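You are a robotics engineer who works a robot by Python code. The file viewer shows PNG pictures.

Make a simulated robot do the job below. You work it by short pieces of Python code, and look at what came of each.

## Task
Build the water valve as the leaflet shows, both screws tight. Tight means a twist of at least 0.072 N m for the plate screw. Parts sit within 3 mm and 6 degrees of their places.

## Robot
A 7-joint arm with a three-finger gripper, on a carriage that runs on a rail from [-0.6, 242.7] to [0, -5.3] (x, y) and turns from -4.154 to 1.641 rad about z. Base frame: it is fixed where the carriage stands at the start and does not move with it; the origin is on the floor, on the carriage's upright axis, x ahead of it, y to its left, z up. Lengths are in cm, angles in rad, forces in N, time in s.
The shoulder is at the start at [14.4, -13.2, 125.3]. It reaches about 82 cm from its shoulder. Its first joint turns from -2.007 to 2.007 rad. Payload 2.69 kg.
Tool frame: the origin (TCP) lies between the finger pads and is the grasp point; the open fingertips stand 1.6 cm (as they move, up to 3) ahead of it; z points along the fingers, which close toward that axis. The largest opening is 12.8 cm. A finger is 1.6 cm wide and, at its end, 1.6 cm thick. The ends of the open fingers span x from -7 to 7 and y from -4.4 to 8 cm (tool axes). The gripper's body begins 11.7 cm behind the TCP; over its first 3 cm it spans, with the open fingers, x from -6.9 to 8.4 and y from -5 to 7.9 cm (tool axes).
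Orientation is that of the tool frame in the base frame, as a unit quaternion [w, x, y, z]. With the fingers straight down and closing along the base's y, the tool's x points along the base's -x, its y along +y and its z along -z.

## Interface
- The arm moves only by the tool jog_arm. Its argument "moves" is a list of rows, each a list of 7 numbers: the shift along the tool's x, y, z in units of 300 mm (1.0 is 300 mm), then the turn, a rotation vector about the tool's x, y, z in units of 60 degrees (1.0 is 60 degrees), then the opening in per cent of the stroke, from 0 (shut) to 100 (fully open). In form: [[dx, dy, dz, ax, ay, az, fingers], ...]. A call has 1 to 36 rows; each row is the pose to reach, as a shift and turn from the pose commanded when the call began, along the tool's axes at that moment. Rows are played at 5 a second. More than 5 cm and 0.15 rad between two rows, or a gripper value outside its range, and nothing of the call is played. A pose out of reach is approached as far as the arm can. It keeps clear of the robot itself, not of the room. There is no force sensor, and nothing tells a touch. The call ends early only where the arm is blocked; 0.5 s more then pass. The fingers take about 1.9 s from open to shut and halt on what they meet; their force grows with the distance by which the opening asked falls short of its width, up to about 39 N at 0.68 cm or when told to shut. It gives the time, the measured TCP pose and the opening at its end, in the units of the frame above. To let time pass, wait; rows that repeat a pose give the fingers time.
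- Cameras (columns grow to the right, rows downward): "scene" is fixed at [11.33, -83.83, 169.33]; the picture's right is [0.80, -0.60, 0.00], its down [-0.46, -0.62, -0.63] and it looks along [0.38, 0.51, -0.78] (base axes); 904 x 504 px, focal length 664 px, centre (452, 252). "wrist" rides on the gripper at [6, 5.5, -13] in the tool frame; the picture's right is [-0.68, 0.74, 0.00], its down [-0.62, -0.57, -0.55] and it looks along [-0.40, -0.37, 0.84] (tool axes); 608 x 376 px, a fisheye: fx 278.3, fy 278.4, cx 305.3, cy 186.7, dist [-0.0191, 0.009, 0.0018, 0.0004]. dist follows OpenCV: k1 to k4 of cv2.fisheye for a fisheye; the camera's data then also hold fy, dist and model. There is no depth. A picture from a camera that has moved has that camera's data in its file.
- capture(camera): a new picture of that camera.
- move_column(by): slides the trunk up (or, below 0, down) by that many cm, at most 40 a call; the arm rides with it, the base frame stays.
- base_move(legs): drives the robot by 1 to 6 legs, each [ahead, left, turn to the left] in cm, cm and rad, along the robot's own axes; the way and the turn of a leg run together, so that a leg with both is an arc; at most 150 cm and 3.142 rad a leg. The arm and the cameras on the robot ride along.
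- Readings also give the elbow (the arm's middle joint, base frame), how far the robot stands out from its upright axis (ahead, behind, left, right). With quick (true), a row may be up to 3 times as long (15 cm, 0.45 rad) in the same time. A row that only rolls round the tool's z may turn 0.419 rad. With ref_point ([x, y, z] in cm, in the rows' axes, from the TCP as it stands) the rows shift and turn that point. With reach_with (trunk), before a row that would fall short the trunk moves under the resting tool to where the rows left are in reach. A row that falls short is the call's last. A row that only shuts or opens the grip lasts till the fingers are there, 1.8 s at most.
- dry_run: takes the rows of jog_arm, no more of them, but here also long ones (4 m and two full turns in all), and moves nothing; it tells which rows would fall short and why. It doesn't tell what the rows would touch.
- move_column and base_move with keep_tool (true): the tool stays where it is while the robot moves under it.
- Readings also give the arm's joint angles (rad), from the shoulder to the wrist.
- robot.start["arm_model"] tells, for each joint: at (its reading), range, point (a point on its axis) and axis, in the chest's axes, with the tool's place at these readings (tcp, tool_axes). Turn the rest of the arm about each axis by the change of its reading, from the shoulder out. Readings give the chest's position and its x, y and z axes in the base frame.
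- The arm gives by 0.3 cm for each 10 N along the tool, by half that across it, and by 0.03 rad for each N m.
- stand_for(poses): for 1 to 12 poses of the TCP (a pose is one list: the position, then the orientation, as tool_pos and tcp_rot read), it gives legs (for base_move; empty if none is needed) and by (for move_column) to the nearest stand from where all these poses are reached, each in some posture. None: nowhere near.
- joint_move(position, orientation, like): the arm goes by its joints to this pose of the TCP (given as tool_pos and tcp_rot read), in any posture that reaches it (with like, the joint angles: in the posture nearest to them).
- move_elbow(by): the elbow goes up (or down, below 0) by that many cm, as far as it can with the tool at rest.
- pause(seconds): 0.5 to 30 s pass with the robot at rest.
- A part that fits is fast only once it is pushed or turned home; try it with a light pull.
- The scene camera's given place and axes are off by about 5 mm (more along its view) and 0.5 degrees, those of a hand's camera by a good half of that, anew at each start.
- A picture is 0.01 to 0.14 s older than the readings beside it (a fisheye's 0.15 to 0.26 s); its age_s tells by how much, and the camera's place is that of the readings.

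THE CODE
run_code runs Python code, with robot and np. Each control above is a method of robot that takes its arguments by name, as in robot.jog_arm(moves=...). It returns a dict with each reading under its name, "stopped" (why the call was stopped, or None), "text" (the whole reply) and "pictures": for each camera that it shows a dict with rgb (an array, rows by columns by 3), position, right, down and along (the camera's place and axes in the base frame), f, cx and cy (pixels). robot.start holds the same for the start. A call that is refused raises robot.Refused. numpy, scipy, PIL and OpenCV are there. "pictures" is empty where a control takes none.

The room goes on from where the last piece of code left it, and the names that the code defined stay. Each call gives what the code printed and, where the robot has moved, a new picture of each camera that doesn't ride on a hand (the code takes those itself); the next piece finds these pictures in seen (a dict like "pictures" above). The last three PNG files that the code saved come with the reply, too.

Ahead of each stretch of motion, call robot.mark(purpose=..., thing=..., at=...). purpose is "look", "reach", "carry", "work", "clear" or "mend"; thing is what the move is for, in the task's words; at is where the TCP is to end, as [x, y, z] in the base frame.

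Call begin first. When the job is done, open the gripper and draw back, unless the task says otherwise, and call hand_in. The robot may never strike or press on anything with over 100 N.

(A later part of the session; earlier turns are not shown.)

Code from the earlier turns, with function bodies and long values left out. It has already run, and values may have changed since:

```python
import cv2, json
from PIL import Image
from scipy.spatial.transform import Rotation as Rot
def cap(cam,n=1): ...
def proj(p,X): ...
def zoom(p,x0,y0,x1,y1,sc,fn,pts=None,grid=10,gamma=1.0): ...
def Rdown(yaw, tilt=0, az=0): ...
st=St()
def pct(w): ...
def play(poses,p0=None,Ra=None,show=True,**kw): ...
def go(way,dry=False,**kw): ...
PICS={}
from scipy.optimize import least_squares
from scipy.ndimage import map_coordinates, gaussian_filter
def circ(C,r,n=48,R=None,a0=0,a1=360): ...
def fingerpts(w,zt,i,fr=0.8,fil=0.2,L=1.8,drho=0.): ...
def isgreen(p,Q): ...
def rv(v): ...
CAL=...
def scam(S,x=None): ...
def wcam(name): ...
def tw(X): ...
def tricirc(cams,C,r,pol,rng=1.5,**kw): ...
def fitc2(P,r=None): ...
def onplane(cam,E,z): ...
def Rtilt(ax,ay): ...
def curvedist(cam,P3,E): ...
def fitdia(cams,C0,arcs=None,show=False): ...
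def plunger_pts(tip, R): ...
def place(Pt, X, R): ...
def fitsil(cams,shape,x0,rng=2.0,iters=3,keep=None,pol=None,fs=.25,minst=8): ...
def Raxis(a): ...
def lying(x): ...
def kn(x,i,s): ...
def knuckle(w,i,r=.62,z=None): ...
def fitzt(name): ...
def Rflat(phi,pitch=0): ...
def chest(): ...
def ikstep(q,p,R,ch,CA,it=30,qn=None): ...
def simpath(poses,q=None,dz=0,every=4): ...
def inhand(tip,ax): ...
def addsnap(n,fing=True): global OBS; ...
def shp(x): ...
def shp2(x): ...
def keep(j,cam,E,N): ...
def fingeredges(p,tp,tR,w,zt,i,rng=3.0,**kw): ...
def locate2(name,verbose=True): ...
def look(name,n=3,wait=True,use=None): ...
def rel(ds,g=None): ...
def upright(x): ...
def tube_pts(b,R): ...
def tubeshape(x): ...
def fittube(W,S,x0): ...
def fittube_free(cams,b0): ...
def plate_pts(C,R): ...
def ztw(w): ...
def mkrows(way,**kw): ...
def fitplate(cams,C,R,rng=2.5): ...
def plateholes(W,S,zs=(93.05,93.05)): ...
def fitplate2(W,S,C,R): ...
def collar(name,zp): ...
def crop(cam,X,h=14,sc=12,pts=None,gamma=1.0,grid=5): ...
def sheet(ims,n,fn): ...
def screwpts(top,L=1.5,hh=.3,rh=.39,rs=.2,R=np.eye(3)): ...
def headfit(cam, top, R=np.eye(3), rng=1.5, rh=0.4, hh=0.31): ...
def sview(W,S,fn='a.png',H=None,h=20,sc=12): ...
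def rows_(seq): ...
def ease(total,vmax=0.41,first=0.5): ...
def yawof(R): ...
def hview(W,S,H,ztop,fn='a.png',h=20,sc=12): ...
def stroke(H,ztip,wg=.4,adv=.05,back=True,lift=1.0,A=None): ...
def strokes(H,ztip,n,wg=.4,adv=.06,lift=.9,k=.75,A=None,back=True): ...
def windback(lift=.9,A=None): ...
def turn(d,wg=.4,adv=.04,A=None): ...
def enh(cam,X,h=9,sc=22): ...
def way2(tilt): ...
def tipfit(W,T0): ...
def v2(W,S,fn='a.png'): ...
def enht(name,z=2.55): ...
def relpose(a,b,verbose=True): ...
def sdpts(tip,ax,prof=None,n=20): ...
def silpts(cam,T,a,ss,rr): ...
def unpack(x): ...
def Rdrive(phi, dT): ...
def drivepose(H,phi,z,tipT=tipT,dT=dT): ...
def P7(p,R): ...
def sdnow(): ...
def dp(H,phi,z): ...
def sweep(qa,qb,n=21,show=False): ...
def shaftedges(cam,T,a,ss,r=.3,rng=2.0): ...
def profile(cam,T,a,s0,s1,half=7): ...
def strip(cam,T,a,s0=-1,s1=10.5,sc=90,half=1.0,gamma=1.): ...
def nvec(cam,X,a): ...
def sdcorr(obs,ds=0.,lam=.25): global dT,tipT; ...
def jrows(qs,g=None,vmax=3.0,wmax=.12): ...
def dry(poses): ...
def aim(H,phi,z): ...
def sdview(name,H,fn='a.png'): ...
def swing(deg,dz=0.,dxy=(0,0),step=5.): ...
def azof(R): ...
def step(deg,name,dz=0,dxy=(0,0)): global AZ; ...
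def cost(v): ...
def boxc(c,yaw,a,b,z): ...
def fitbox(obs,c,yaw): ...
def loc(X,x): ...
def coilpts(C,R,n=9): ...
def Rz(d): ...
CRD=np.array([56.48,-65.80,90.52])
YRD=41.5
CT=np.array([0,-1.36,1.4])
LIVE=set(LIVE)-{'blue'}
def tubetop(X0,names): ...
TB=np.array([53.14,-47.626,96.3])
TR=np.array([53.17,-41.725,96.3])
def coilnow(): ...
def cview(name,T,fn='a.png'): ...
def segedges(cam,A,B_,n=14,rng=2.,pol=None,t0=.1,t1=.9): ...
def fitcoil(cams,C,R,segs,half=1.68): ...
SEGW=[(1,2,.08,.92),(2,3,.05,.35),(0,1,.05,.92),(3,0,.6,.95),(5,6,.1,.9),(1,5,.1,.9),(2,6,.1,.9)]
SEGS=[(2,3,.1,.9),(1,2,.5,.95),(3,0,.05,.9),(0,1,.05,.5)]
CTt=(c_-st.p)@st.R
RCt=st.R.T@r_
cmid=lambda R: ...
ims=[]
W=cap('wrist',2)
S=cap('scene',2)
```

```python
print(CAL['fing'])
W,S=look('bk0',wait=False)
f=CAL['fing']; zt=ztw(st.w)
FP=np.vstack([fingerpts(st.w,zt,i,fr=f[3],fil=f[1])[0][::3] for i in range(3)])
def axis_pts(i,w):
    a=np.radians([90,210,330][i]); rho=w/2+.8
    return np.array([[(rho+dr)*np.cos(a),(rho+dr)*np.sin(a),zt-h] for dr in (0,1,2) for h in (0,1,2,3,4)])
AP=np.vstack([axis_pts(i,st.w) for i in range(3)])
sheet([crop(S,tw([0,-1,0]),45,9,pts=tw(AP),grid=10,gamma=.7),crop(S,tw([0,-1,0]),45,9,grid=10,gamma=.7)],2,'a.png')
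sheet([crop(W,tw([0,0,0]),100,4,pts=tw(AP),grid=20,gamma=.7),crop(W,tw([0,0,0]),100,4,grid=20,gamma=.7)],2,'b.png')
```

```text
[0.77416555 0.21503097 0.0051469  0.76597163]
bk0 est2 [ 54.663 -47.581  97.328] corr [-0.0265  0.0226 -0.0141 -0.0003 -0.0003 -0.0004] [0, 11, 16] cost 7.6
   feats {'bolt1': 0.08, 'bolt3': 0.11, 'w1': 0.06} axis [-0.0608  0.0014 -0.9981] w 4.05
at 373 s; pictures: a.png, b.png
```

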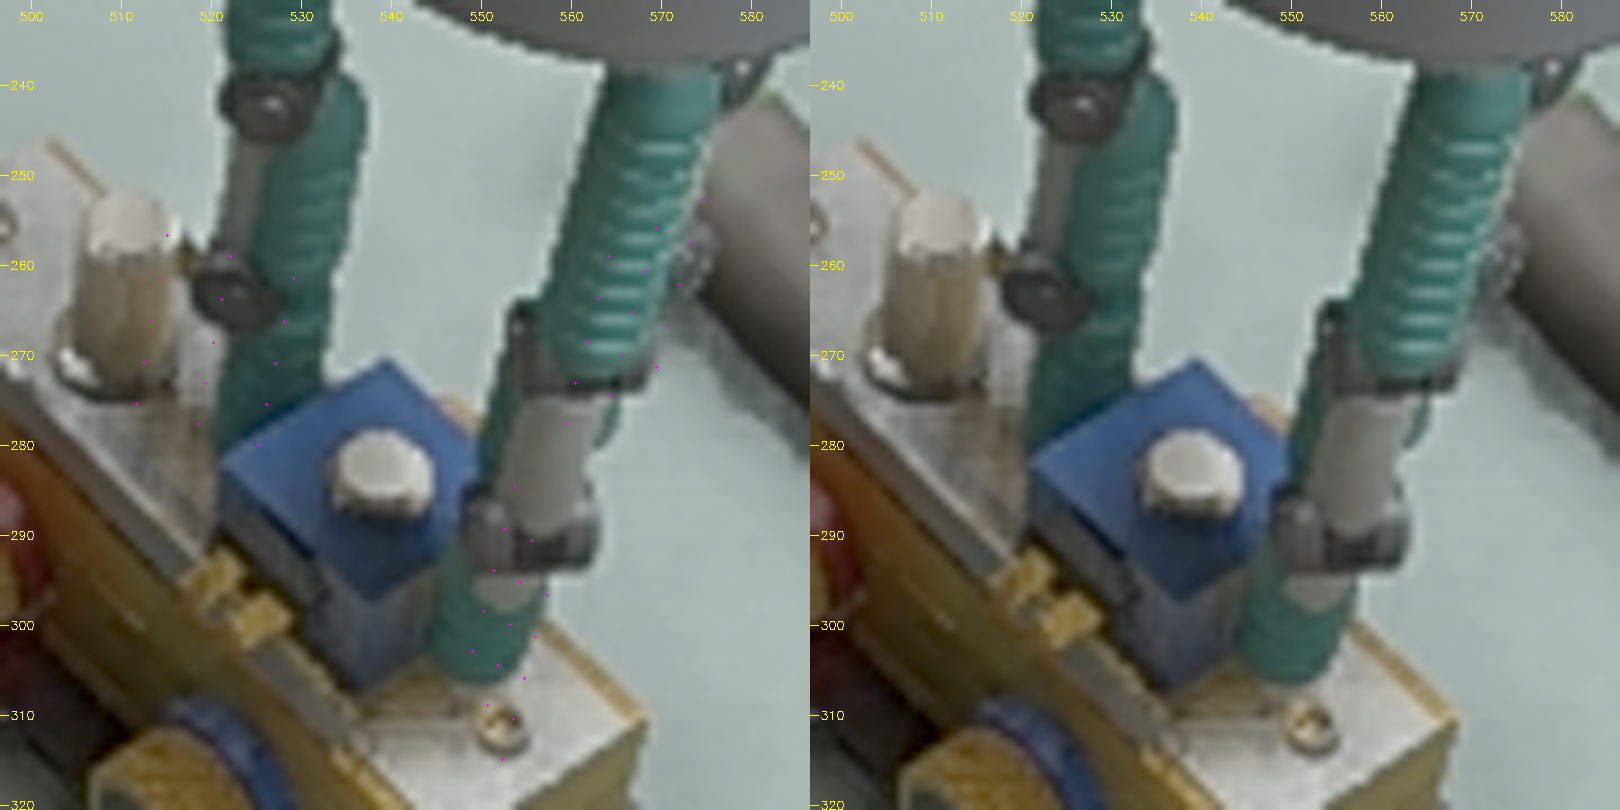

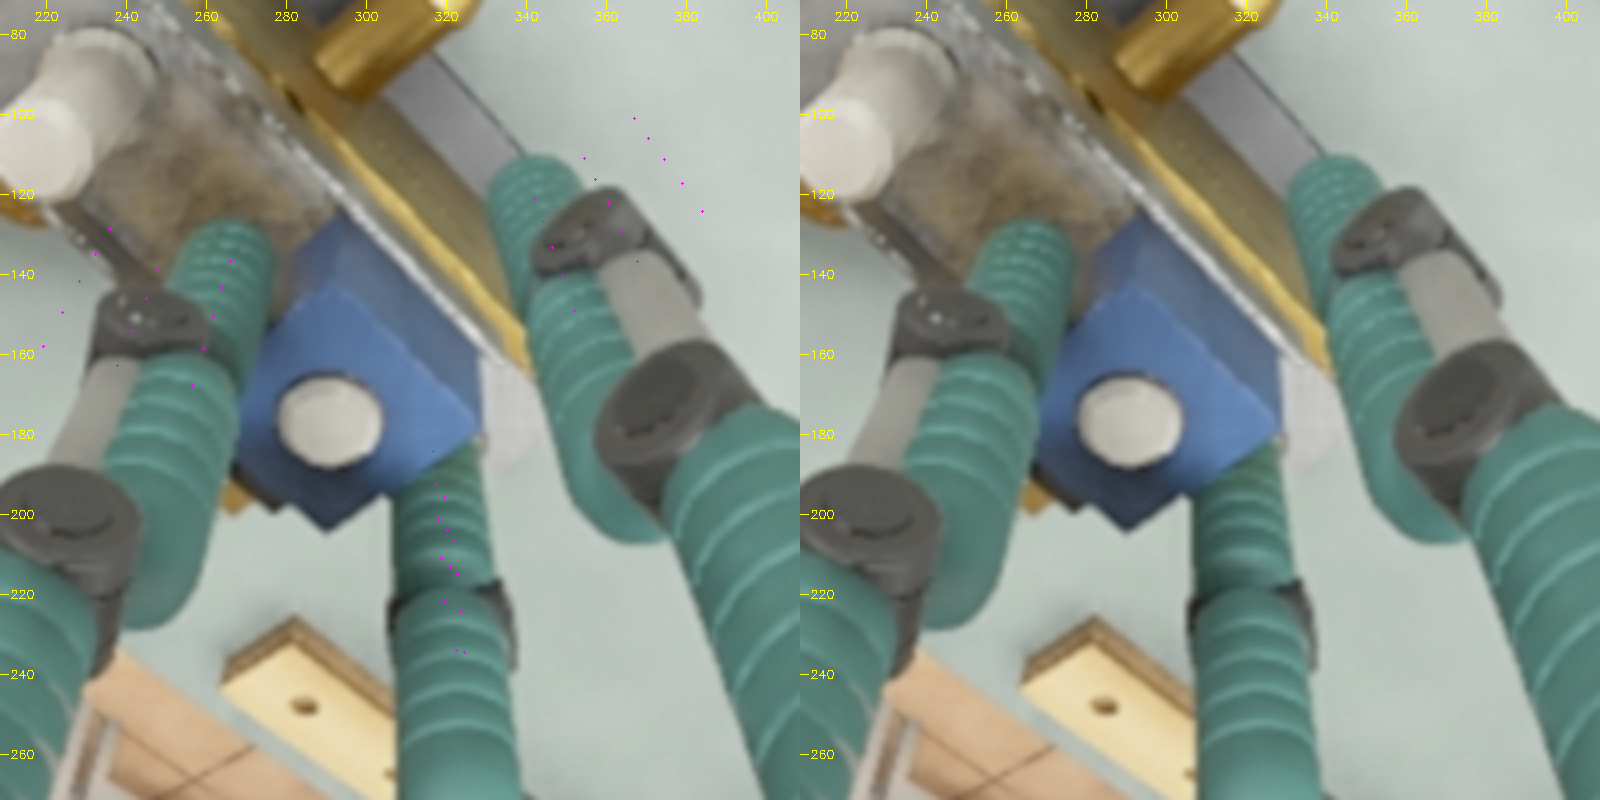

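```python
robot.mark(purpose='work',thing='blue coil',at=[54.66,-47.57,97.0])
rel([[0,0,-.2],[0,0,-.42],[0,0,-.42]])
p=st.p.copy()
robot.mark(purpose='clear',thing='blue coil',at=[54.9,-47.57,102.])
g=pct(4.9)
r=play([(p,st.R,g)]*2+[(p+[0.02,0,.4],st.R,g),(p+[.08,0,1.5],st.R,g),(p+[.18,0,3.2],st.R,g),(p+[.25,0,4.6],st.R,g),(p+[.28,0,5.1],st.R,g)])
W,S=look('bk1')
C=TB-[0,0,.3]; P=np.vstack([coilpts(C,Rz(180)),circ(TB,.75,20)])
sheet([crop(W,C,60,6,pts=P,grid=0),crop(S,C-[0,0,1.5],30,12,pts=P,grid=0),crop(W,C,60,6,gamma=.6,grid=0),crop(S,C-[0,0,1.5],30,12,gamma=.7,grid=0)],2,'a.png')
```

```text
t 373.7 p [54.66, -47.57, 97.17] rot [-0.021, 0.702, 0.712, -0.021] w 4.05 q [0.108, -0.286, 1.068, 0.935, -0.436, 1.408, 0.6] chest [0.02, -5.12, 120.9] stop None
t 375.7 p [54.91, -47.53, 102.15] rot [-0.021, 0.702, 0.712, -0.021] w 4.91 q [0.07, -0.241, 1.004, 0.859, -0.503, 1.587, 0.518] chest [0.05, -5.14, 120.89] stop None
bk1 est2 [ 54.885 -47.568 102.114] corr [-0.0091  0.0816  0.0447 -0.001   0.0001 -0.0014] [4, 47, 41] cost 6.5
   feats {'bolt1': 0.08, 'bolt3': 0.06, 'w4': 0.14} axis [-0.0592 -0.0009 -0.9982] w 4.91
at 376 s; pictures: scene, a.png
```

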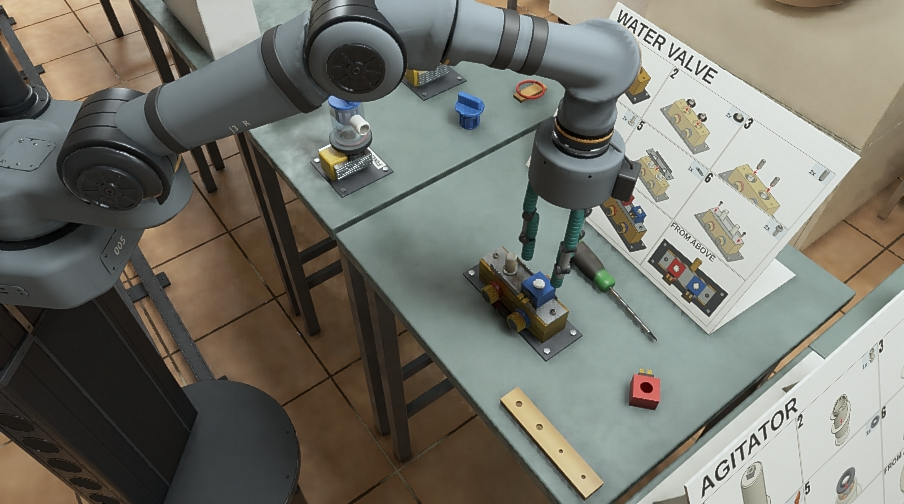

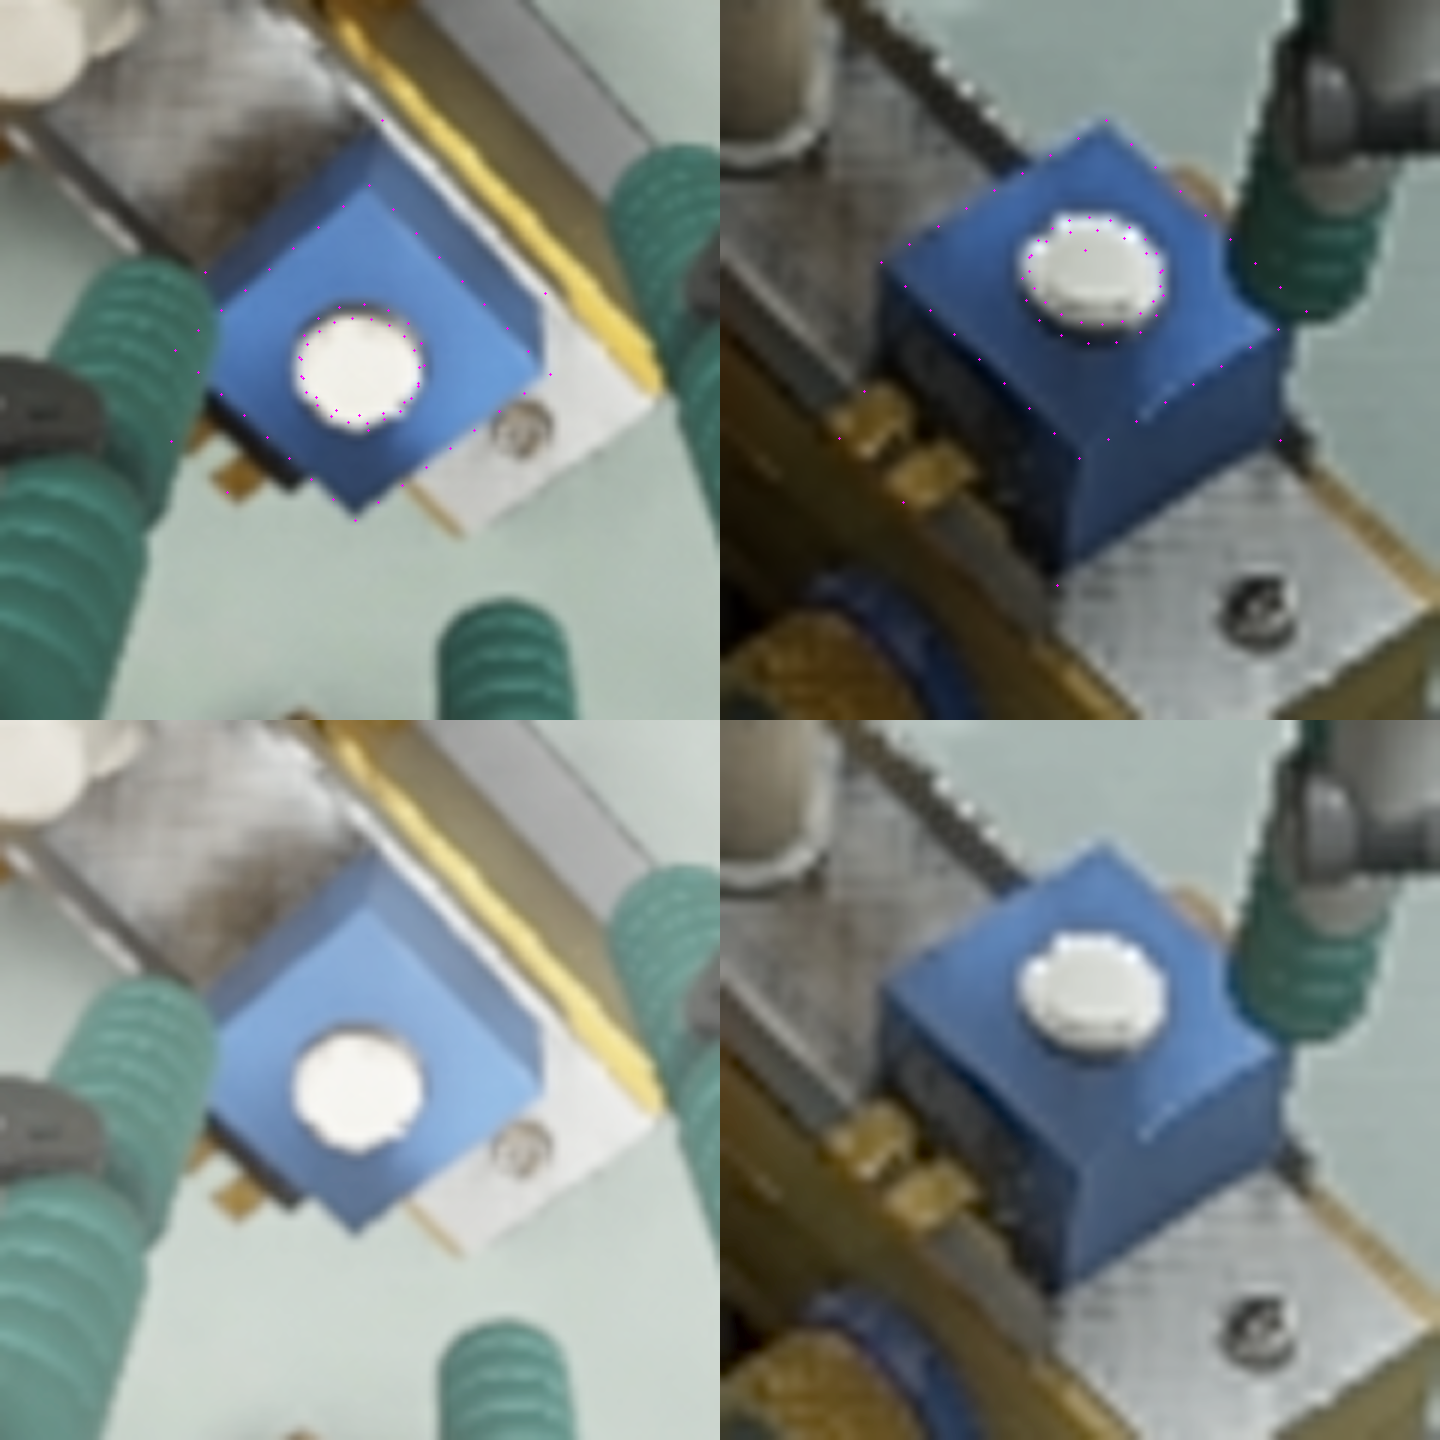

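```python
print(SEGW,SEGS)
c,r=fitcoil([W,S],TB-[0,0,.28],Rz(180),[SEGW,SEGS])
P=coilpts(np.array(CRD),Rz(YRD))
sheet([crop(S,np.array(CRD)-[0,0,1],30,12,pts=P,grid=0),crop(W,np.array(CRD)-[0,0,1],30,12,pts=P,grid=0)],2,'a.png')
print(st.r['text'])
print(robot.start['arm_model'])
```

```text
[(1, 2, 0.08, 0.92), (2, 3, 0.05, 0.35), (0, 1, 0.05, 0.92), (3, 0, 0.6, 0.95), (5, 6, 0.1, 0.9), (1, 5, 0.1, 0.9), (2, 6, 0.1, 0.9)] [(2, 3, 0.1, 0.9), (1, 2, 0.5, 0.95), (3, 0, 0.05, 0.9), (0, 1, 0.05, 0.5)]
top [ 53.133 -47.596  96.01 ] axis [ 0.011 -0.     1.   ] yaw -179.7 med 0.61
[[ 51.43 -49.28  93.53]
 [ 54.79 -49.27  93.49]
 [ 54.78 -45.91  93.49]
 [ 51.42 -45.92  93.53]]
t: 376.2
tool_pos: [54.92, -47.52, 102.11]
tcp_rot: [-0.021, 0.702, 0.712, -0.021]
gripper_width: 4.91
joint angles: [0.07, -0.241, 1.004, 0.857, -0.504, 1.587, 0.518]
elbow: [37.03, -34.82, 133.27]
trunk travel left (down, up): [-82.6, 16.4]
robot x, y, heading: [0.17, -4.83, -0.752]
stands out: [77.1, 192.1, 204.9, 23.9]
chest position: [0.06, -5.15, 120.89]
chest axes: [[0.7332, -0.68, 0.0], [0.68, 0.7332, 0.0], [0.0, 0.0, 1.0]]
{'at': [1.00356, 0.11903, 0.04363, 1.82928, -0.43895, 1.50727, -1.56137], 'range': [[-1.95477, 1.95477], [-2.35619, 2.35619], [-0.31416, 2.70526], [0.03491, 2.56563], [-2.86234, 2.86234], [-2.86234, 2.86234], [-3.00197, 3.00197]], 'point': [[6.0, 0.0, -10.0], [14.44, -13.24, -2.0], [14.44, -13.24, 0.0], [16.5, -17.53, 28.54], [20.04, -24.89, 29.67], [26.59, -38.53, 24.96], [26.59, -38.53, 17.96]], 'axis': [[0.0, 0.0, -1.0], [0.0, 0.0, -1.0], [0.9012, 0.4333, 0.0], [0.9012, 0.4333, 0.0], [0.4137, -0.8604, -0.2976], [0.8659, 0.008, -0.5001], [0.0, -0.0002, -1.0]], 'slides': [False, False, False, False, False, False, False], 'tcp': [26.59, -38.53, -3.04], 'tool_axes': [[-1.0, 0.0001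, 0.0], [0.0001, 1.0, -0.0002], [0.0, -0.0002, -1.0]]}
at 376 s; pictures: a.png
```

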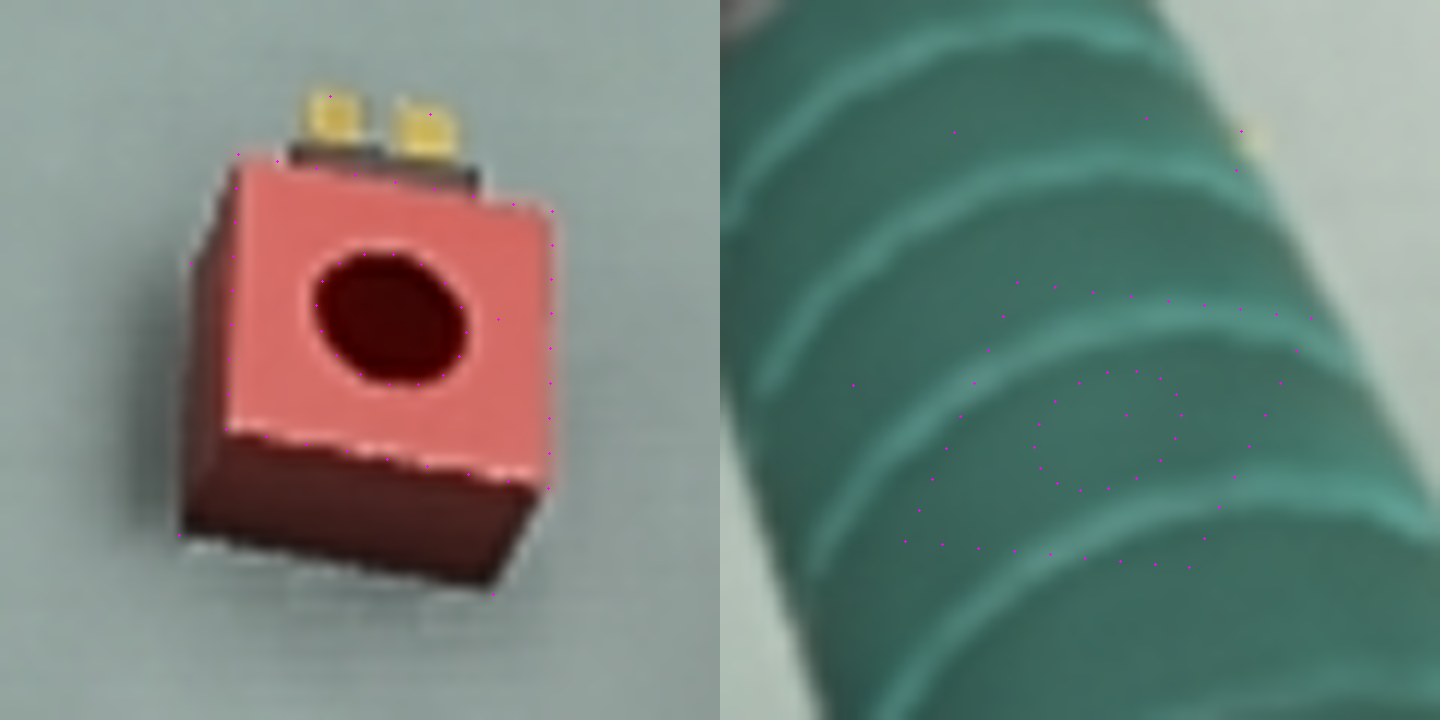

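```python
print({k:np.round(v,2) for k,v in CAL['pts'].items()})
CRD=np.array(CRD,float)
def leanpinch(Ctop,yaw,lam,clear=.25,psi=None):
    """pair pinch across the side faces with the hand leaned by lam about the coil's x"""
    psi=yaw-150 if psi is None else psi
    R=Rdown(psi,lam,yaw-90); Rc=Rz(yaw); l=np.radians(lam); u=Rc@np.array([0,np.cos(l),-np.sin(l)]); z=R[:,2]
    fr,fil=.78,.2
    # inner finger: fillet circle centres
    zlow=88.02+clear
    # centre of fillet on the coil side (Fc) and on the far side (Ff); Ff = Fc+2(fr-fil)u
    zFf=zlow+fil; zFc=zFf-2*(fr-fil)*u[2]
    Fc=np.array([*(Ctop+Rc@[0,1.7+fil,0])[:2],zFc])
    Tin=Fc+(fr-fil)*u+fil*z
    E=Ctop+Rc@[0,-1.7,0]
    s=((Tin-E)@u+fr)/2; O=Tin-s*u; rho=s/np.sqrt(.75); w=2*(rho-.8)
    ov=(O-E)@z
    p=O-Rc[:,0]*rho/2-z*ztw(w)
    return p,R,w,ov
def tips(p,R,w):
    f=CAL['fing']; return [p+fingerpts(w,ztw(w),i,fr=.78,fil=.2)[0]@R.T for i in range(3)]
for lam in (17,17.5,18,18.5,19,20):
    p,R,w,ov=leanpinch(CRD,YRD,lam); wr=p-28*R[:,2]
    print(lam,p.round(2),round(w,2),round(ov,2),'wrist',wr.round(1),np.hypot(*(wr[:2]-chest()[0][:2])).round(2),[t[:,2].min().round(2) for t in tips(p,R,5.6)],[t[:-36].mean(0).round(1) for t in tips(p,R,w)])
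    go([(np.array([55,-53,101.5]),Rdown(-96,8,-60),pct(5.6)),(p-4*R[:,2],R,None),(p,R,None)],dry=True)
```

```text
{'holeR': array([ 53.11, -38.5 ,  92.92]), 'holeB': array([ 53.13, -50.89,  92.93]), 'seatR': array([ 53.11, -41.69,  91.96]), 'seatB': array([ 53.13, -47.7 ,  91.96]), 'bolt1': array([ 50.61, -36.2 ,  88.78]), 'bolt2': array([ 50.63, -53.21,  88.78]), 'bolt3': array([ 55.6 , -36.2 ,  88.79]), 'bolt4': array([ 55.64, -53.22,  88.78]), 'blue': array([ 44.79, -50.86,  90.53]), 'red': array([ 56.46, -65.8 ,  90.53]), 'd2hub': array([ 61.19, -37.19,  89.24]), 'd1hub': array([ 41.46, -43.41,  89.25]), 'd2': array([ 61.19, -37.19,  88.18]), 'd1': array([ 41.46, -43.4 ,  88.18]), 'w1': array([ 42.12, -57.23,  89.25]), 'w2': array([ 42.12, -61.22,  89.26]), 'w3': array([ 42.14, -65.23,  89.26]), 'w4': array([ 42.15, -69.21,  89.25]), 'tube2': array([ 48.66, -30.84,  91.97]), 'hubR': array([ 53.17, -41.58,  93.26])}
17 [ 54.84 -66.26  92.09] 4.52 0.78 wrist [ 49.4 -60.1 118.9] 73.89 [np.float64(89.98), np.float64(88.16), np.float64(89.07)] [array([ 58.2, -67.8,  90.1]), array([ 54.9, -64. ,  88.5]), array([ 53.1, -68.9,  89.3])]
10 rows; every row is in reach
17.5 [ 54.83 -66.24  92.11] 4.53 0.74 wrist [ 49.2 -59.9 118.8] 73.63 [np.float64(90.03), np.float64(88.15), np.float64(89.09)] [array([ 58.2, -67.8,  90.1]), array([ 54.9, -64. ,  88.5]), array([ 53.1, -68.9,  89.3])]
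10 rows; every row is in reach
18 [ 54.81 -66.22  92.13] 4.53 0.7 wrist [ 49.1 -59.7 118.8] 73.37 [np.float64(90.08), np.float64(88.15), np.float64(89.11)] [array([ 58.2, -67.8,  90.2]), array([ 54.9, -64. ,  88.5]), array([ 53.1, -68.9,  89.4])]
10 rows; every row is in reach
18.5 [ 54.79 -66.2   92.15] 4.53 0.65 wrist [ 48.9 -59.5 118.7] 73.1 [np.float64(90.13), np.float64(88.15), np.float64(89.14)] [array([ 58.2, -67.8,  90.2]), array([ 54.9, -64. ,  88.5]), array([ 53.1, -68.9,  89.4])]
10 rows; every row is in reach
19 [ 54.77 -66.18  92.17] 4.53 0.61 wrist [ 48.7 -59.4 118.6] 72.84 [np.float64(90.17), np.float64(88.14), np.float64(89.16)] [array([ 58.2, -67.8,  90.3]), array([ 54.9, -64. ,  88.5]), array([ 53.1, -68.9,  89.4])]
10 rows; every row is in reach
20 [ 54.73 -66.13  92.21] 4.53 0.52 wrist [ 48.4 -59.  118.5] 72.33 [np.float64(90.27), np.float64(88.14), np.float64(89.2)] [array([ 58.2, -67.7,  90.4]), array([ 54.9, -64. ,  88.6]), array([ 53.1, -68.9,  89.5])]
10 rows; every row is in reach
at 376 s; pictures: scene
```

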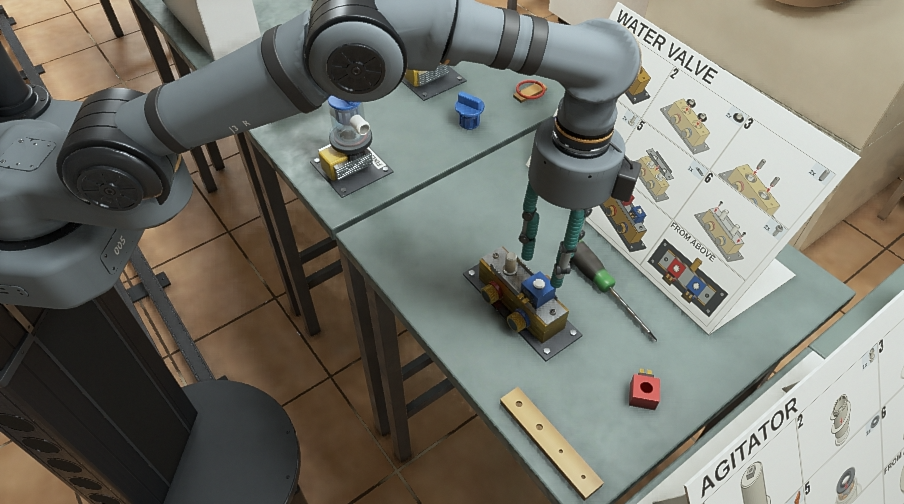

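```python
pL,RL,wL,ov=leanpinch(CRD,YRD,18,clear=.27)
robot.mark(purpose='reach',thing='red coil',at=[float(x) for x in pL])
go([(np.array([55,-54,101.2]),Rdown(-96,8,-75),pct(5.7)),(pL-3.0*RL[:,2],RL,None)],vmax=2.8,wmax=.09)
W,S=look('rc0')
P=coilpts(CRD,Rz(YRD)); T=np.vstack([t[:36*6:4] for t in tips(pL,RL,5.7)])
print('off',(pL-3*RL[:,2]-st.p).round(3),np.degrees(Rot.from_matrix(RL@st.R.T).as_rotvec()).round(2))
sheet([crop(W,CRD-[0,0,1],70,6,pts=P,grid=0),crop(S,CRD-[0,0,1],42,10,pts=P,grid=0)],2,'a.png')
Image.fromarray(W['rgb']).resize((1216,752)).save('w.png')
```

```text
t 378.7 p [54.34, -65.45, 94.92] rot [0.153, 0.801, 0.579, 0.014] w 5.72 q [0.209, -0.145, 1.237, 0.71, -0.293, 1.035, 0.808] chest [0.07, -5.15, 120.89] stop None
rc0 est2 [ 54.274 -65.579  95.04 ] corr [ 0.0259 -0.0952  0.1069 -0.0002  0.0001 -0.0004] [48, 38, 35] cost 16.3
   feats {'bolt2': 0.16, 'bolt4': 0.29, 'red': 0.24, 'w1': 0.11, 'w3': 0.24, 'w4': 0.07} axis [ 0.2001 -0.2293 -0.9526] w 5.72
off [-0.082  0.056 -0.036] [-0.1  -0.31 -0.12]
at 379 s; pictures: scene, a.png, w.png
```

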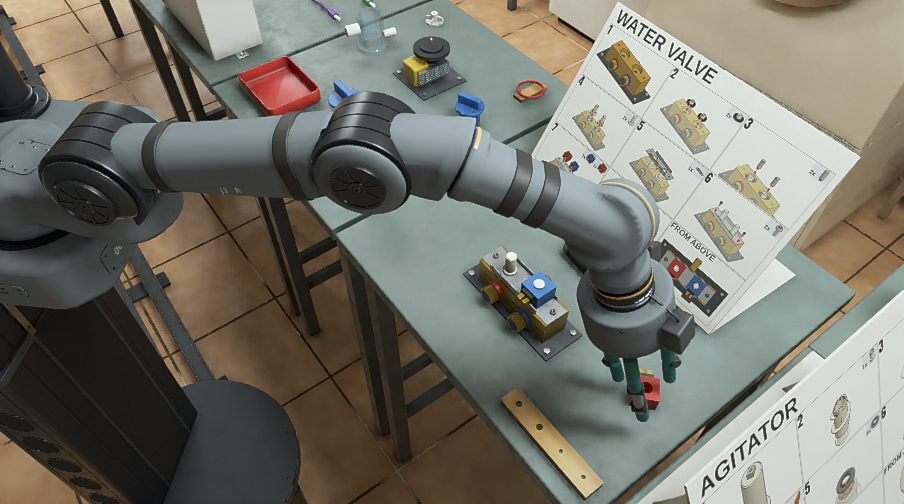

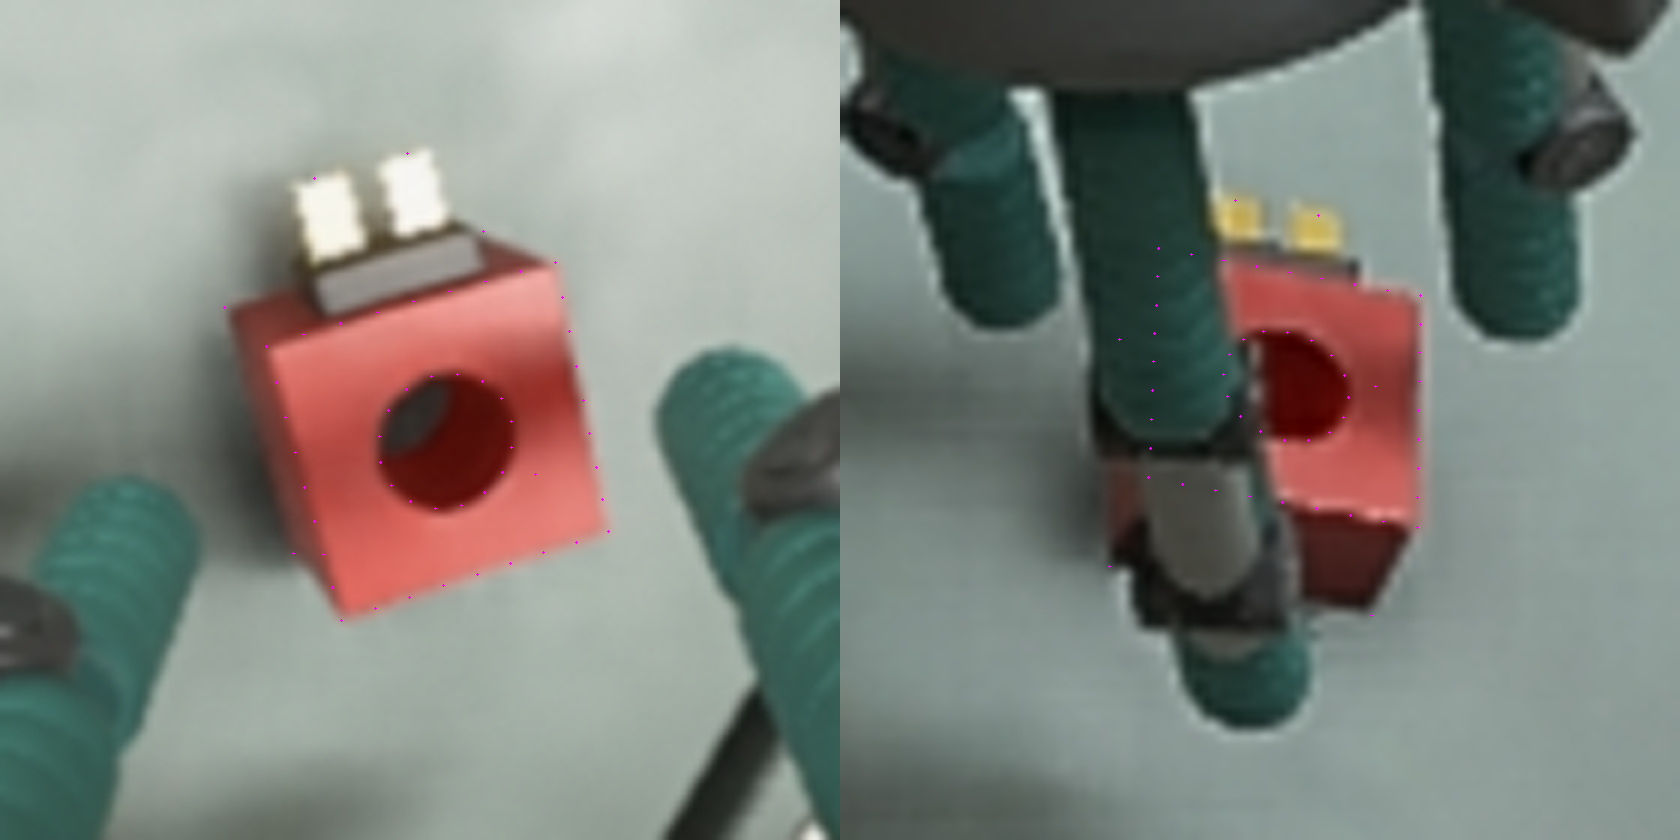

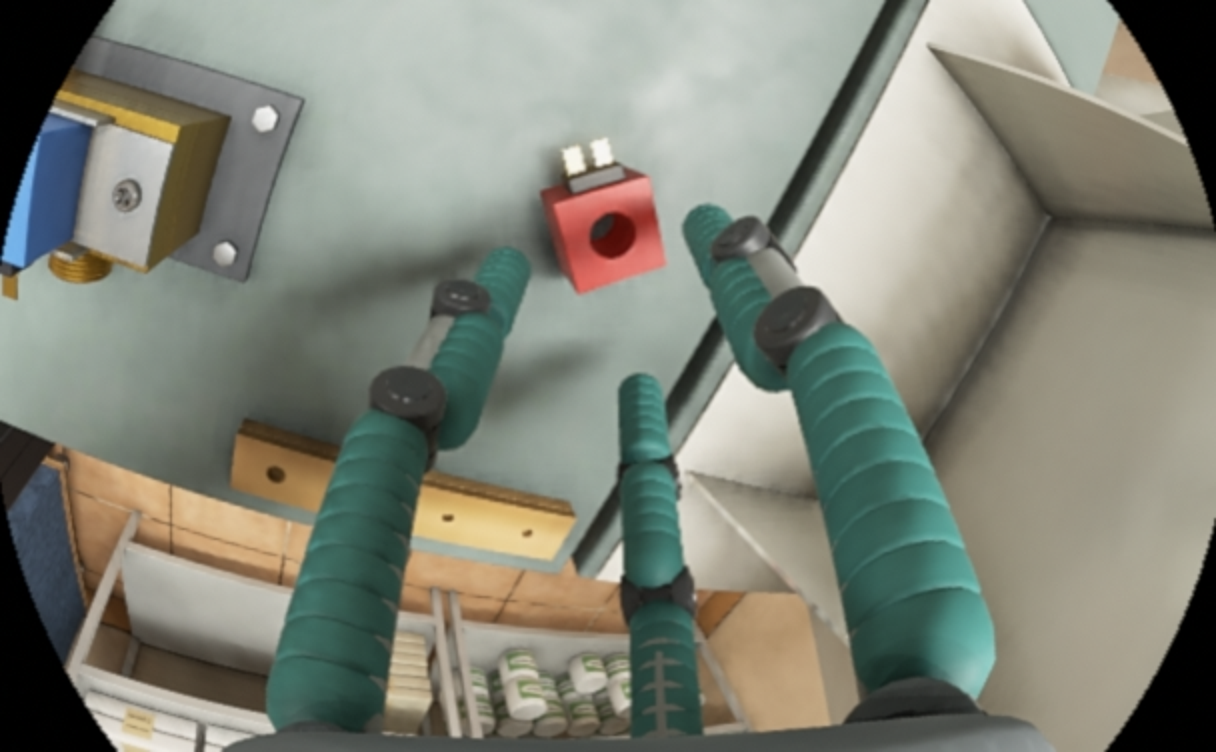

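```python
xh=Rz(YRD)[:,0]
pG=pL+.08*xh
go([(pG,RL,None)],vmax=1.6)
W,S=look('rc1')
print('off',(pG-st.p).round(3),np.degrees(Rot.from_matrix(RL@st.R.T).as_rotvec()).round(2),[t[:,2].min().round(2) for t in tips(st.p,st.R,st.w)])
P=coilpts(CRD,Rz(YRD))
sheet([crop(W,CRD-[0,0,1],70,6,pts=P,grid=0),crop(S,CRD-[0,0,1],42,10,pts=P,grid=0)],2,'a.png')
for t in tips(st.p,st.R,wL):
    L=(t-CRD)@Rz(YRD); print(L[:-36].min(0).round(2),L[:-36].max(0).round(2))
```

```text
t 380.2 p [54.79, -66.0, 92.02] rot [0.157, 0.802, 0.577, 0.014] w 5.72 q [0.185, -0.115, 1.339, 0.613, -0.288, 1.023, 0.813] chest [0.07, -5.16, 120.9] stop None
rc1 est2 [ 54.779 -66.08   92.118] corr [-0.1187 -0.0331  0.1209  0.0021 -0.0025 -0.0033] [45, 13, 27] cost 42.0
   feats {'bolt2': 0.2, 'bolt4': 0.15, 'red': 1.27, 'w1': 0.14, 'w3': 0.06, 'w4': 0.36} axis [ 0.2051 -0.2328 -0.9506] w 5.72
off [ 0.087 -0.084  0.033] [-0.01  0.12  0.41] [np.float64(90.09), np.float64(88.13), np.float64(89.1)]
[-0.73 -3.23 -0.62] [ 0.83 -1.74  0.  ]
[-0.69  1.81 -2.26] [ 0.87  3.3  -1.64]
[-5.3  -0.68 -1.45] [-3.74  0.81 -0.83]
at 381 s; pictures: scene, a.png
```

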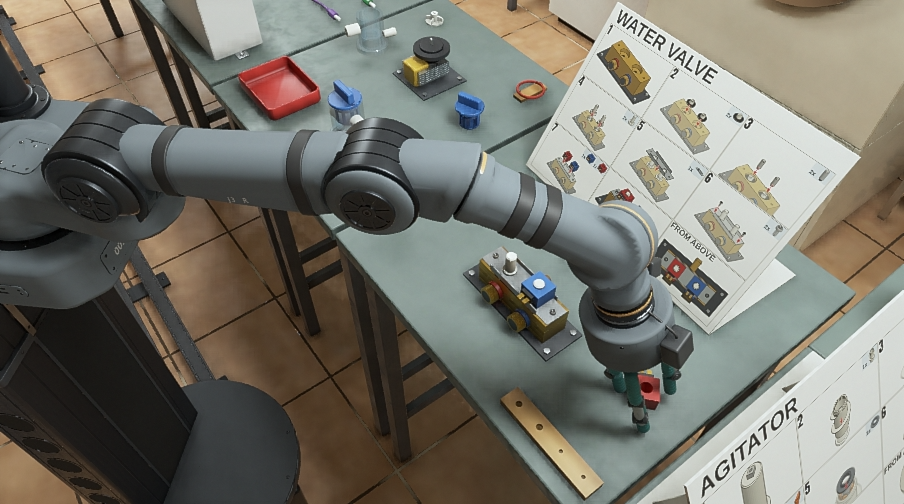

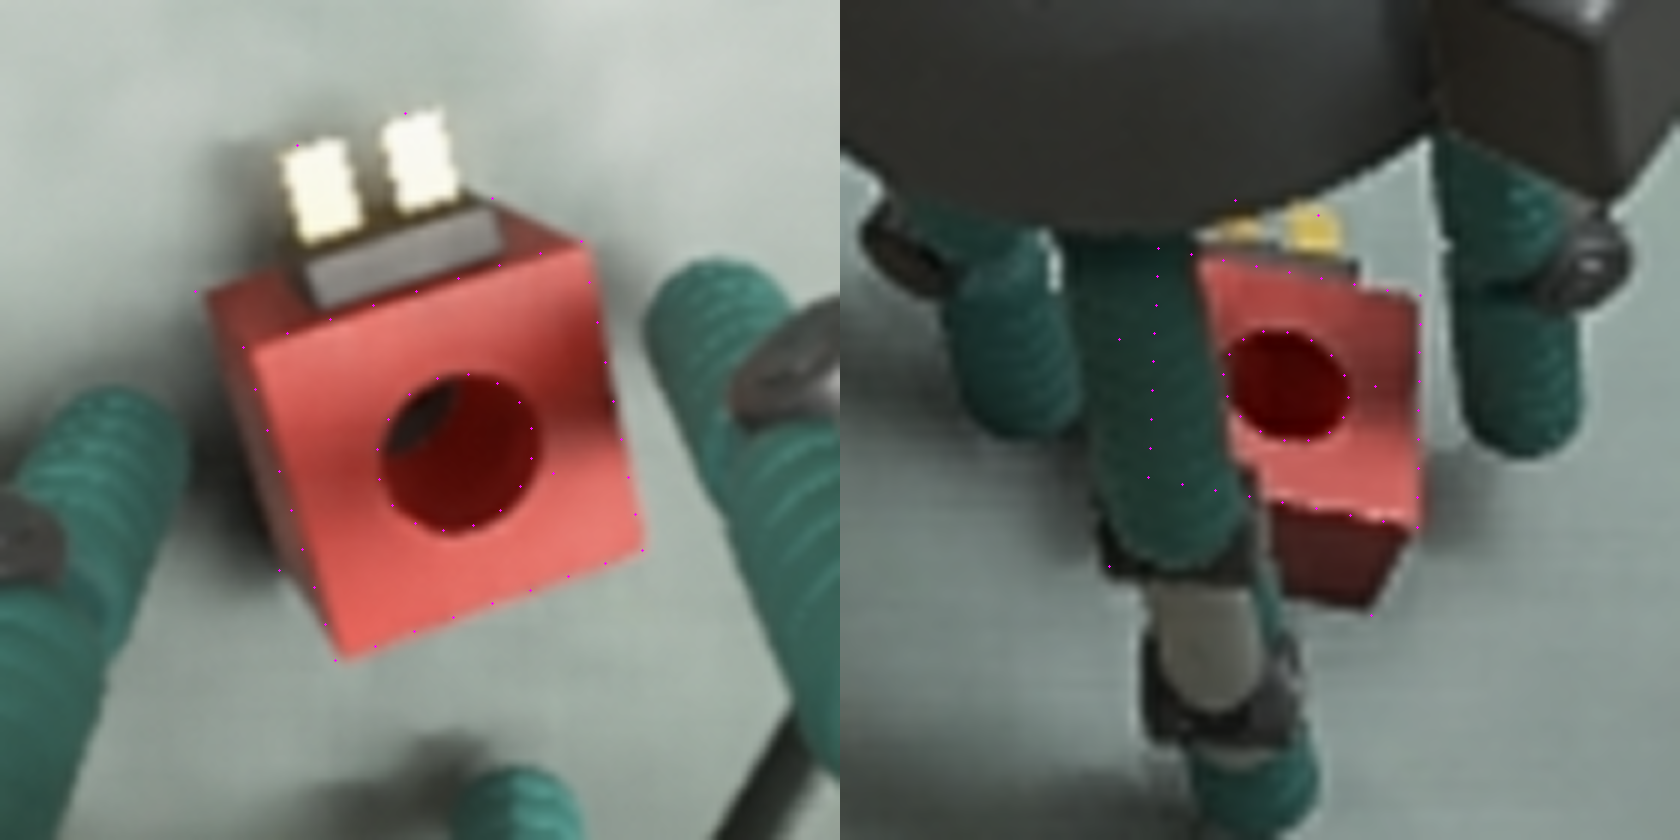

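```python
LIVE.discard('red')
d=Rz(YRD)@np.array([0,-.1,0])
p=st.p.copy()
play([(p+d,st.R,pct(4.9)),(p+d,st.R,pct(3.95)),(p+d,st.R,pct(3.95))])
W,S=look('rc2')
P=coilpts(CRD,Rz(YRD))
sheet([crop(W,CRD-[0,0,1],70,6,pts=P,grid=0),crop(S,CRD-[0,0,1],42,10,pts=P,grid=0)],2,'a.png')
```

```text
t 382.2 p [55.0, -66.13, 92.22] rot [0.156, 0.803, 0.575, 0.015] w 4.55 q [0.176, -0.103, 1.356, 0.572, -0.293, 1.049, 0.799] chest [0.03, -5.12, 120.9] stop None
rc2 est2 [ 54.886 -66.174  92.154] corr [ 0.0058  0.0252 -0.0666  0.0006  0.0021 -0.0008] [32, 13, 32] cost 10.5
   feats {'bolt2': 0.17, 'bolt4': 0.12, 'w1': 0.09, 'w3': 0.17, 'w4': 0.11} axis [ 0.203  -0.2346 -0.9507] w 4.55
at 383 s; pictures: scene, a.png
```

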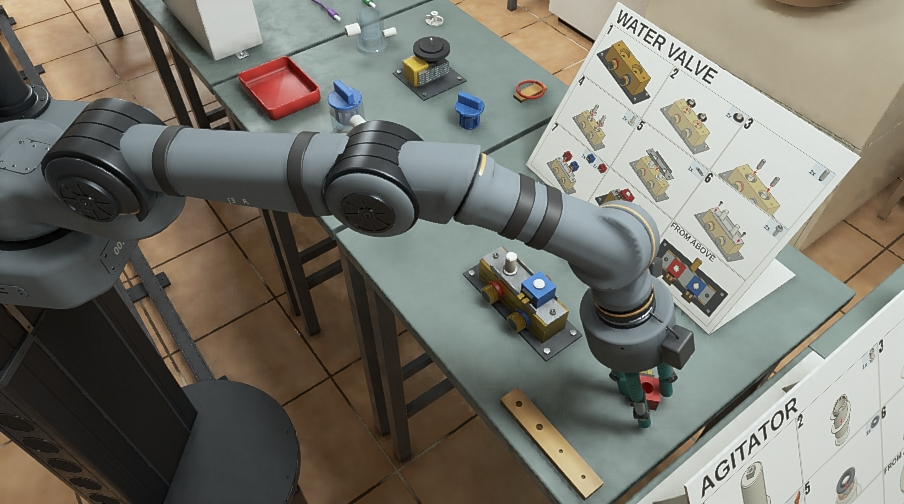

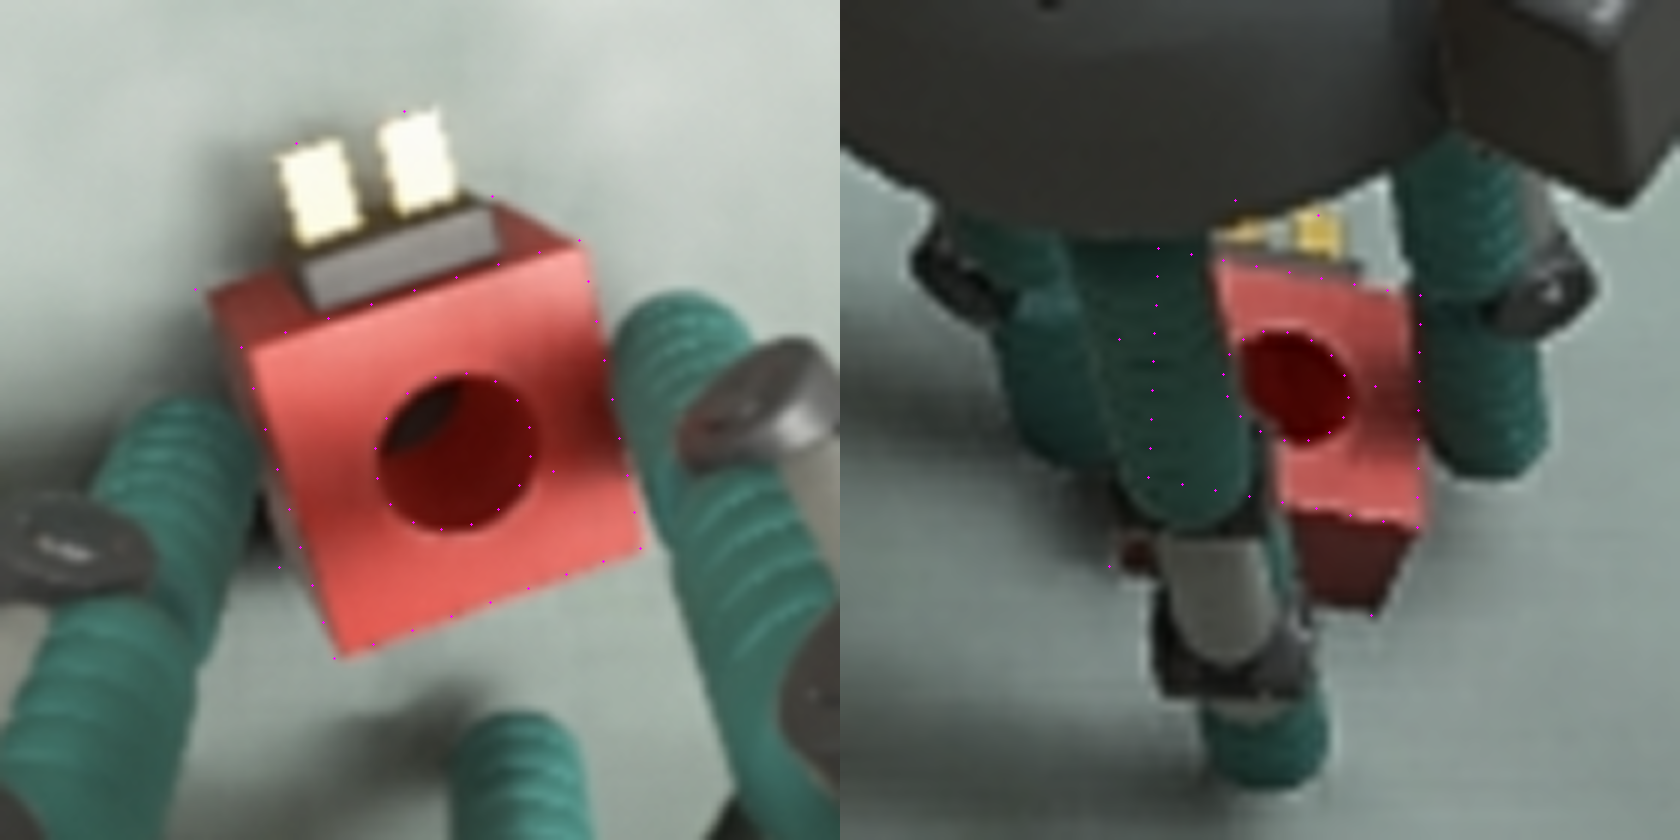

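```python
segW=[(0,1,.05,.95),(1,2,.05,.95),(2,3,.6,.95),(2,3,.03,.2),(3,0,.05,.2),(3,0,.8,.95),(0,4,.1,.9)]
segS=[(1,2,.55,.95),(3,0,.05,.6),(2,6,.1,.9),(5,6,.65,.95)]
c,r=fitcoil([W,S],CRD,Rz(YRD),[segW,segS])
CTt=st.R.T@(c-st.p); RCt=st.R.T@r
C2=np.array([49.4,-57.9,90.52]); d=C2-c; d[2]=0
p=st.p.copy()
robot.mark(purpose='carry',thing='red coil',at=[float(x) for x in p+d])
go([(p+d*.04+[0,0,.7],None,None),(p+d*.2+[0,0,1.0],None,None),(p+d*.85+[0,0,1.0],None,None),(p+d*.98+[0,0,.55],None,None),(p+d+[0,0,.03],None,None)],vmax=1.7)
W,S=look('rc3'); C,R=coilnow(); print(C.round(3))
c,r=fitcoil([W,S],C,R,[segW,segS])
P=coilpts(c,r)
sheet([crop(W,C-[0,0,1],70,6,pts=P,grid=0),crop(S,C-[0,0,1],42,10,pts=P,grid=0)],2,'a.png')
```

```text
code161:11: RuntimeWarning: invalid value encountered in divide
  t,E,N,stn=segedges(cam,c+r@V[i],c+r@V[j],rng=rng,t0=t0,t1=t1); D.append((cam,V[i]+(V[j]-V[i])*t,E,N,np.clip(stn/np.percentile(stn,60),0,1)))
code161:11: RuntimeWarning: divide by zero encountered in divide
  t,E,N,stn=segedges(cam,c+r@V[i],c+r@V[j],rng=rng,t0=t0,t1=t1); D.append((cam,V[i]+(V[j]-V[i])*t,E,N,np.clip(stn/np.percentile(stn,60),0,1)))
Traceback (most recent call last):
  File "code176", line 4, in <module>
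    c,r=fitcoil([W,S],CRD,Rz(YRD),[segW,segS])
        ~~~~~~~^^^^^^^^^^^^^^^^^^^^^^^^^^^^^^^
  File "code161", line 14, in fitcoil
    o=least_squares(res,x,loss='cauchy',f_scale=1.5,x_scale=[.1]*3+[.03]*3); x=o.x
ValueError: Residuals are not finite in the initial point.
at 383 s; pictures: none, as the robot has not moved
```

```python
def pix(p,Q): return np.stack([map_coordinates(p['rgb'][:,:,c].astype(float),[Q[:,1],Q[:,0]],order=1,mode='nearest') for c in range(3)],-1)
def isred(V): return (V[:,0]>1.3*V[:,1])&(V[:,0]>1.3*V[:,2])&(V[:,0]>25)&(V[:,1]<1.45*V[:,2]+8)
def fitred(cams,C,R,half=1.68,H=2.5,show=None,pri=(.3,.1),test=None):
    test=test or isred
    V=np.array([[half,half,0],[-half,half,0],[-half,-half,0],[half,-half,0]]); V=np.vstack([V,V-[0,0,H]])
    FN={'t':[0,0,1],'b':[0,0,-1],'+y':[0,1,0],'-x':[-1,0,0],'-y':[0,-1,0],'+x':[1,0,0]}
    ED=[(0,1,'t','+y'),(1,2,'t','-x'),(2,3,'t','-y'),(3,0,'t','+x'),(4,5,'b','+y'),(5,6,'b','-x'),(6,7,'b','-y'),(7,4,'b','+x'),(0,4,'+x','+y'),(1,5,'+y','-x'),(2,6,'-x','-y'),(3,7,'-y','+x')]
    x=np.zeros(6)
    def pose(x): return C+x[:3],rv(x[3:])@R
    for rng in (2.5,1.5,1.2):
        c,r=pose(x); D=[]
        for cam in cams:
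            o=np.array(cam['position'])
            for i,j,a,b in ED:
                m=c+r@(V[i]+V[j])/2; v=(o-m)/np.linalg.norm(o-m); fa,fb=v@r@FN[a],v@r@FN[b]
                if max(fa,fb)<.12: continue
                t,E,N,stn=segedges(cam,c+r@V[i],c+r@V[j],n=16,rng=rng,t0=.07,t1=.93)
                A,B_=pix(cam,E+1.6*N),pix(cam,E-1.6*N)
                ok=(stn>4)&~isgreen(cam,E+1.6*N)[0]&~isgreen(cam,E-1.6*N)[0]
                ok&=(test(A)&test(B_)) if min(fa,fb)>.1 else (test(A)^test(B_))
                if ok.sum()>=2: D.append((cam,(V[i]+(V[j]-V[i])*t)[ok],E[ok],N[ok],np.clip(stn[ok]/15,0,1)))
        def res(x):
            c,r=pose(x); return np.concatenate([np.sum((proj(cam,c+X@r.T)-E)*N,1)*w/.15 for cam,X,E,N,w in D]+[x[:3]/pri[0],x[3:]/pri[1]])
        o=least_squares(res,x,loss='cauchy',f_scale=1.5,x_scale=[.1]*3+[.03]*3); x=o.x
    c,r=pose(x); print('top',c.round(3),'axis',r[:,2].round(3),'yaw',np.degrees(np.arctan2(r[1,0],r[0,0])).round(1),'med',np.median(np.abs(o.fun)).round(2),'n',[sum(len(d[1]) for d in D if d[0] is cam) for cam in cams])
    if show:
        ims=[]
        for cam,(h,sc) in zip(cams,[(70,6),(42,10)] if len(cams)>1 else [(70,6)]):
            u=proj(cam,c-[0,0,1]); x0=int(round(u[0]))-h; y0=int(round(u[1]))-h
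            im=crop(cam,c-[0,0,1],h,sc,pts=coilpts(c,r),grid=0,gamma=.8)
            for d in D:
                if d[0] is cam:
                    for e in d[2]: cv2.circle(im,(int((e[0]-x0+.5)*sc),int((e[1]-y0+.5)*sc)),2,(0,255,255),-1)
            ims.append(im)
        sheet(ims,len(ims),show)
    return c,r
c,r=fitred([W,S],CRD,Rz(YRD),show='a.png')
c1,r1=fitred([W],CRD,Rz(YRD))
```

```text
top [ 56.471 -65.842  90.546] axis [-0.006  0.014  1.   ] yaw 41.8 med 0.65 n [72, 48]
top [ 56.477 -65.832  90.577] axis [-0.002  0.004  1.   ] yaw 41.6 med 0.56 n [81]
at 383 s; pictures: a.png
```

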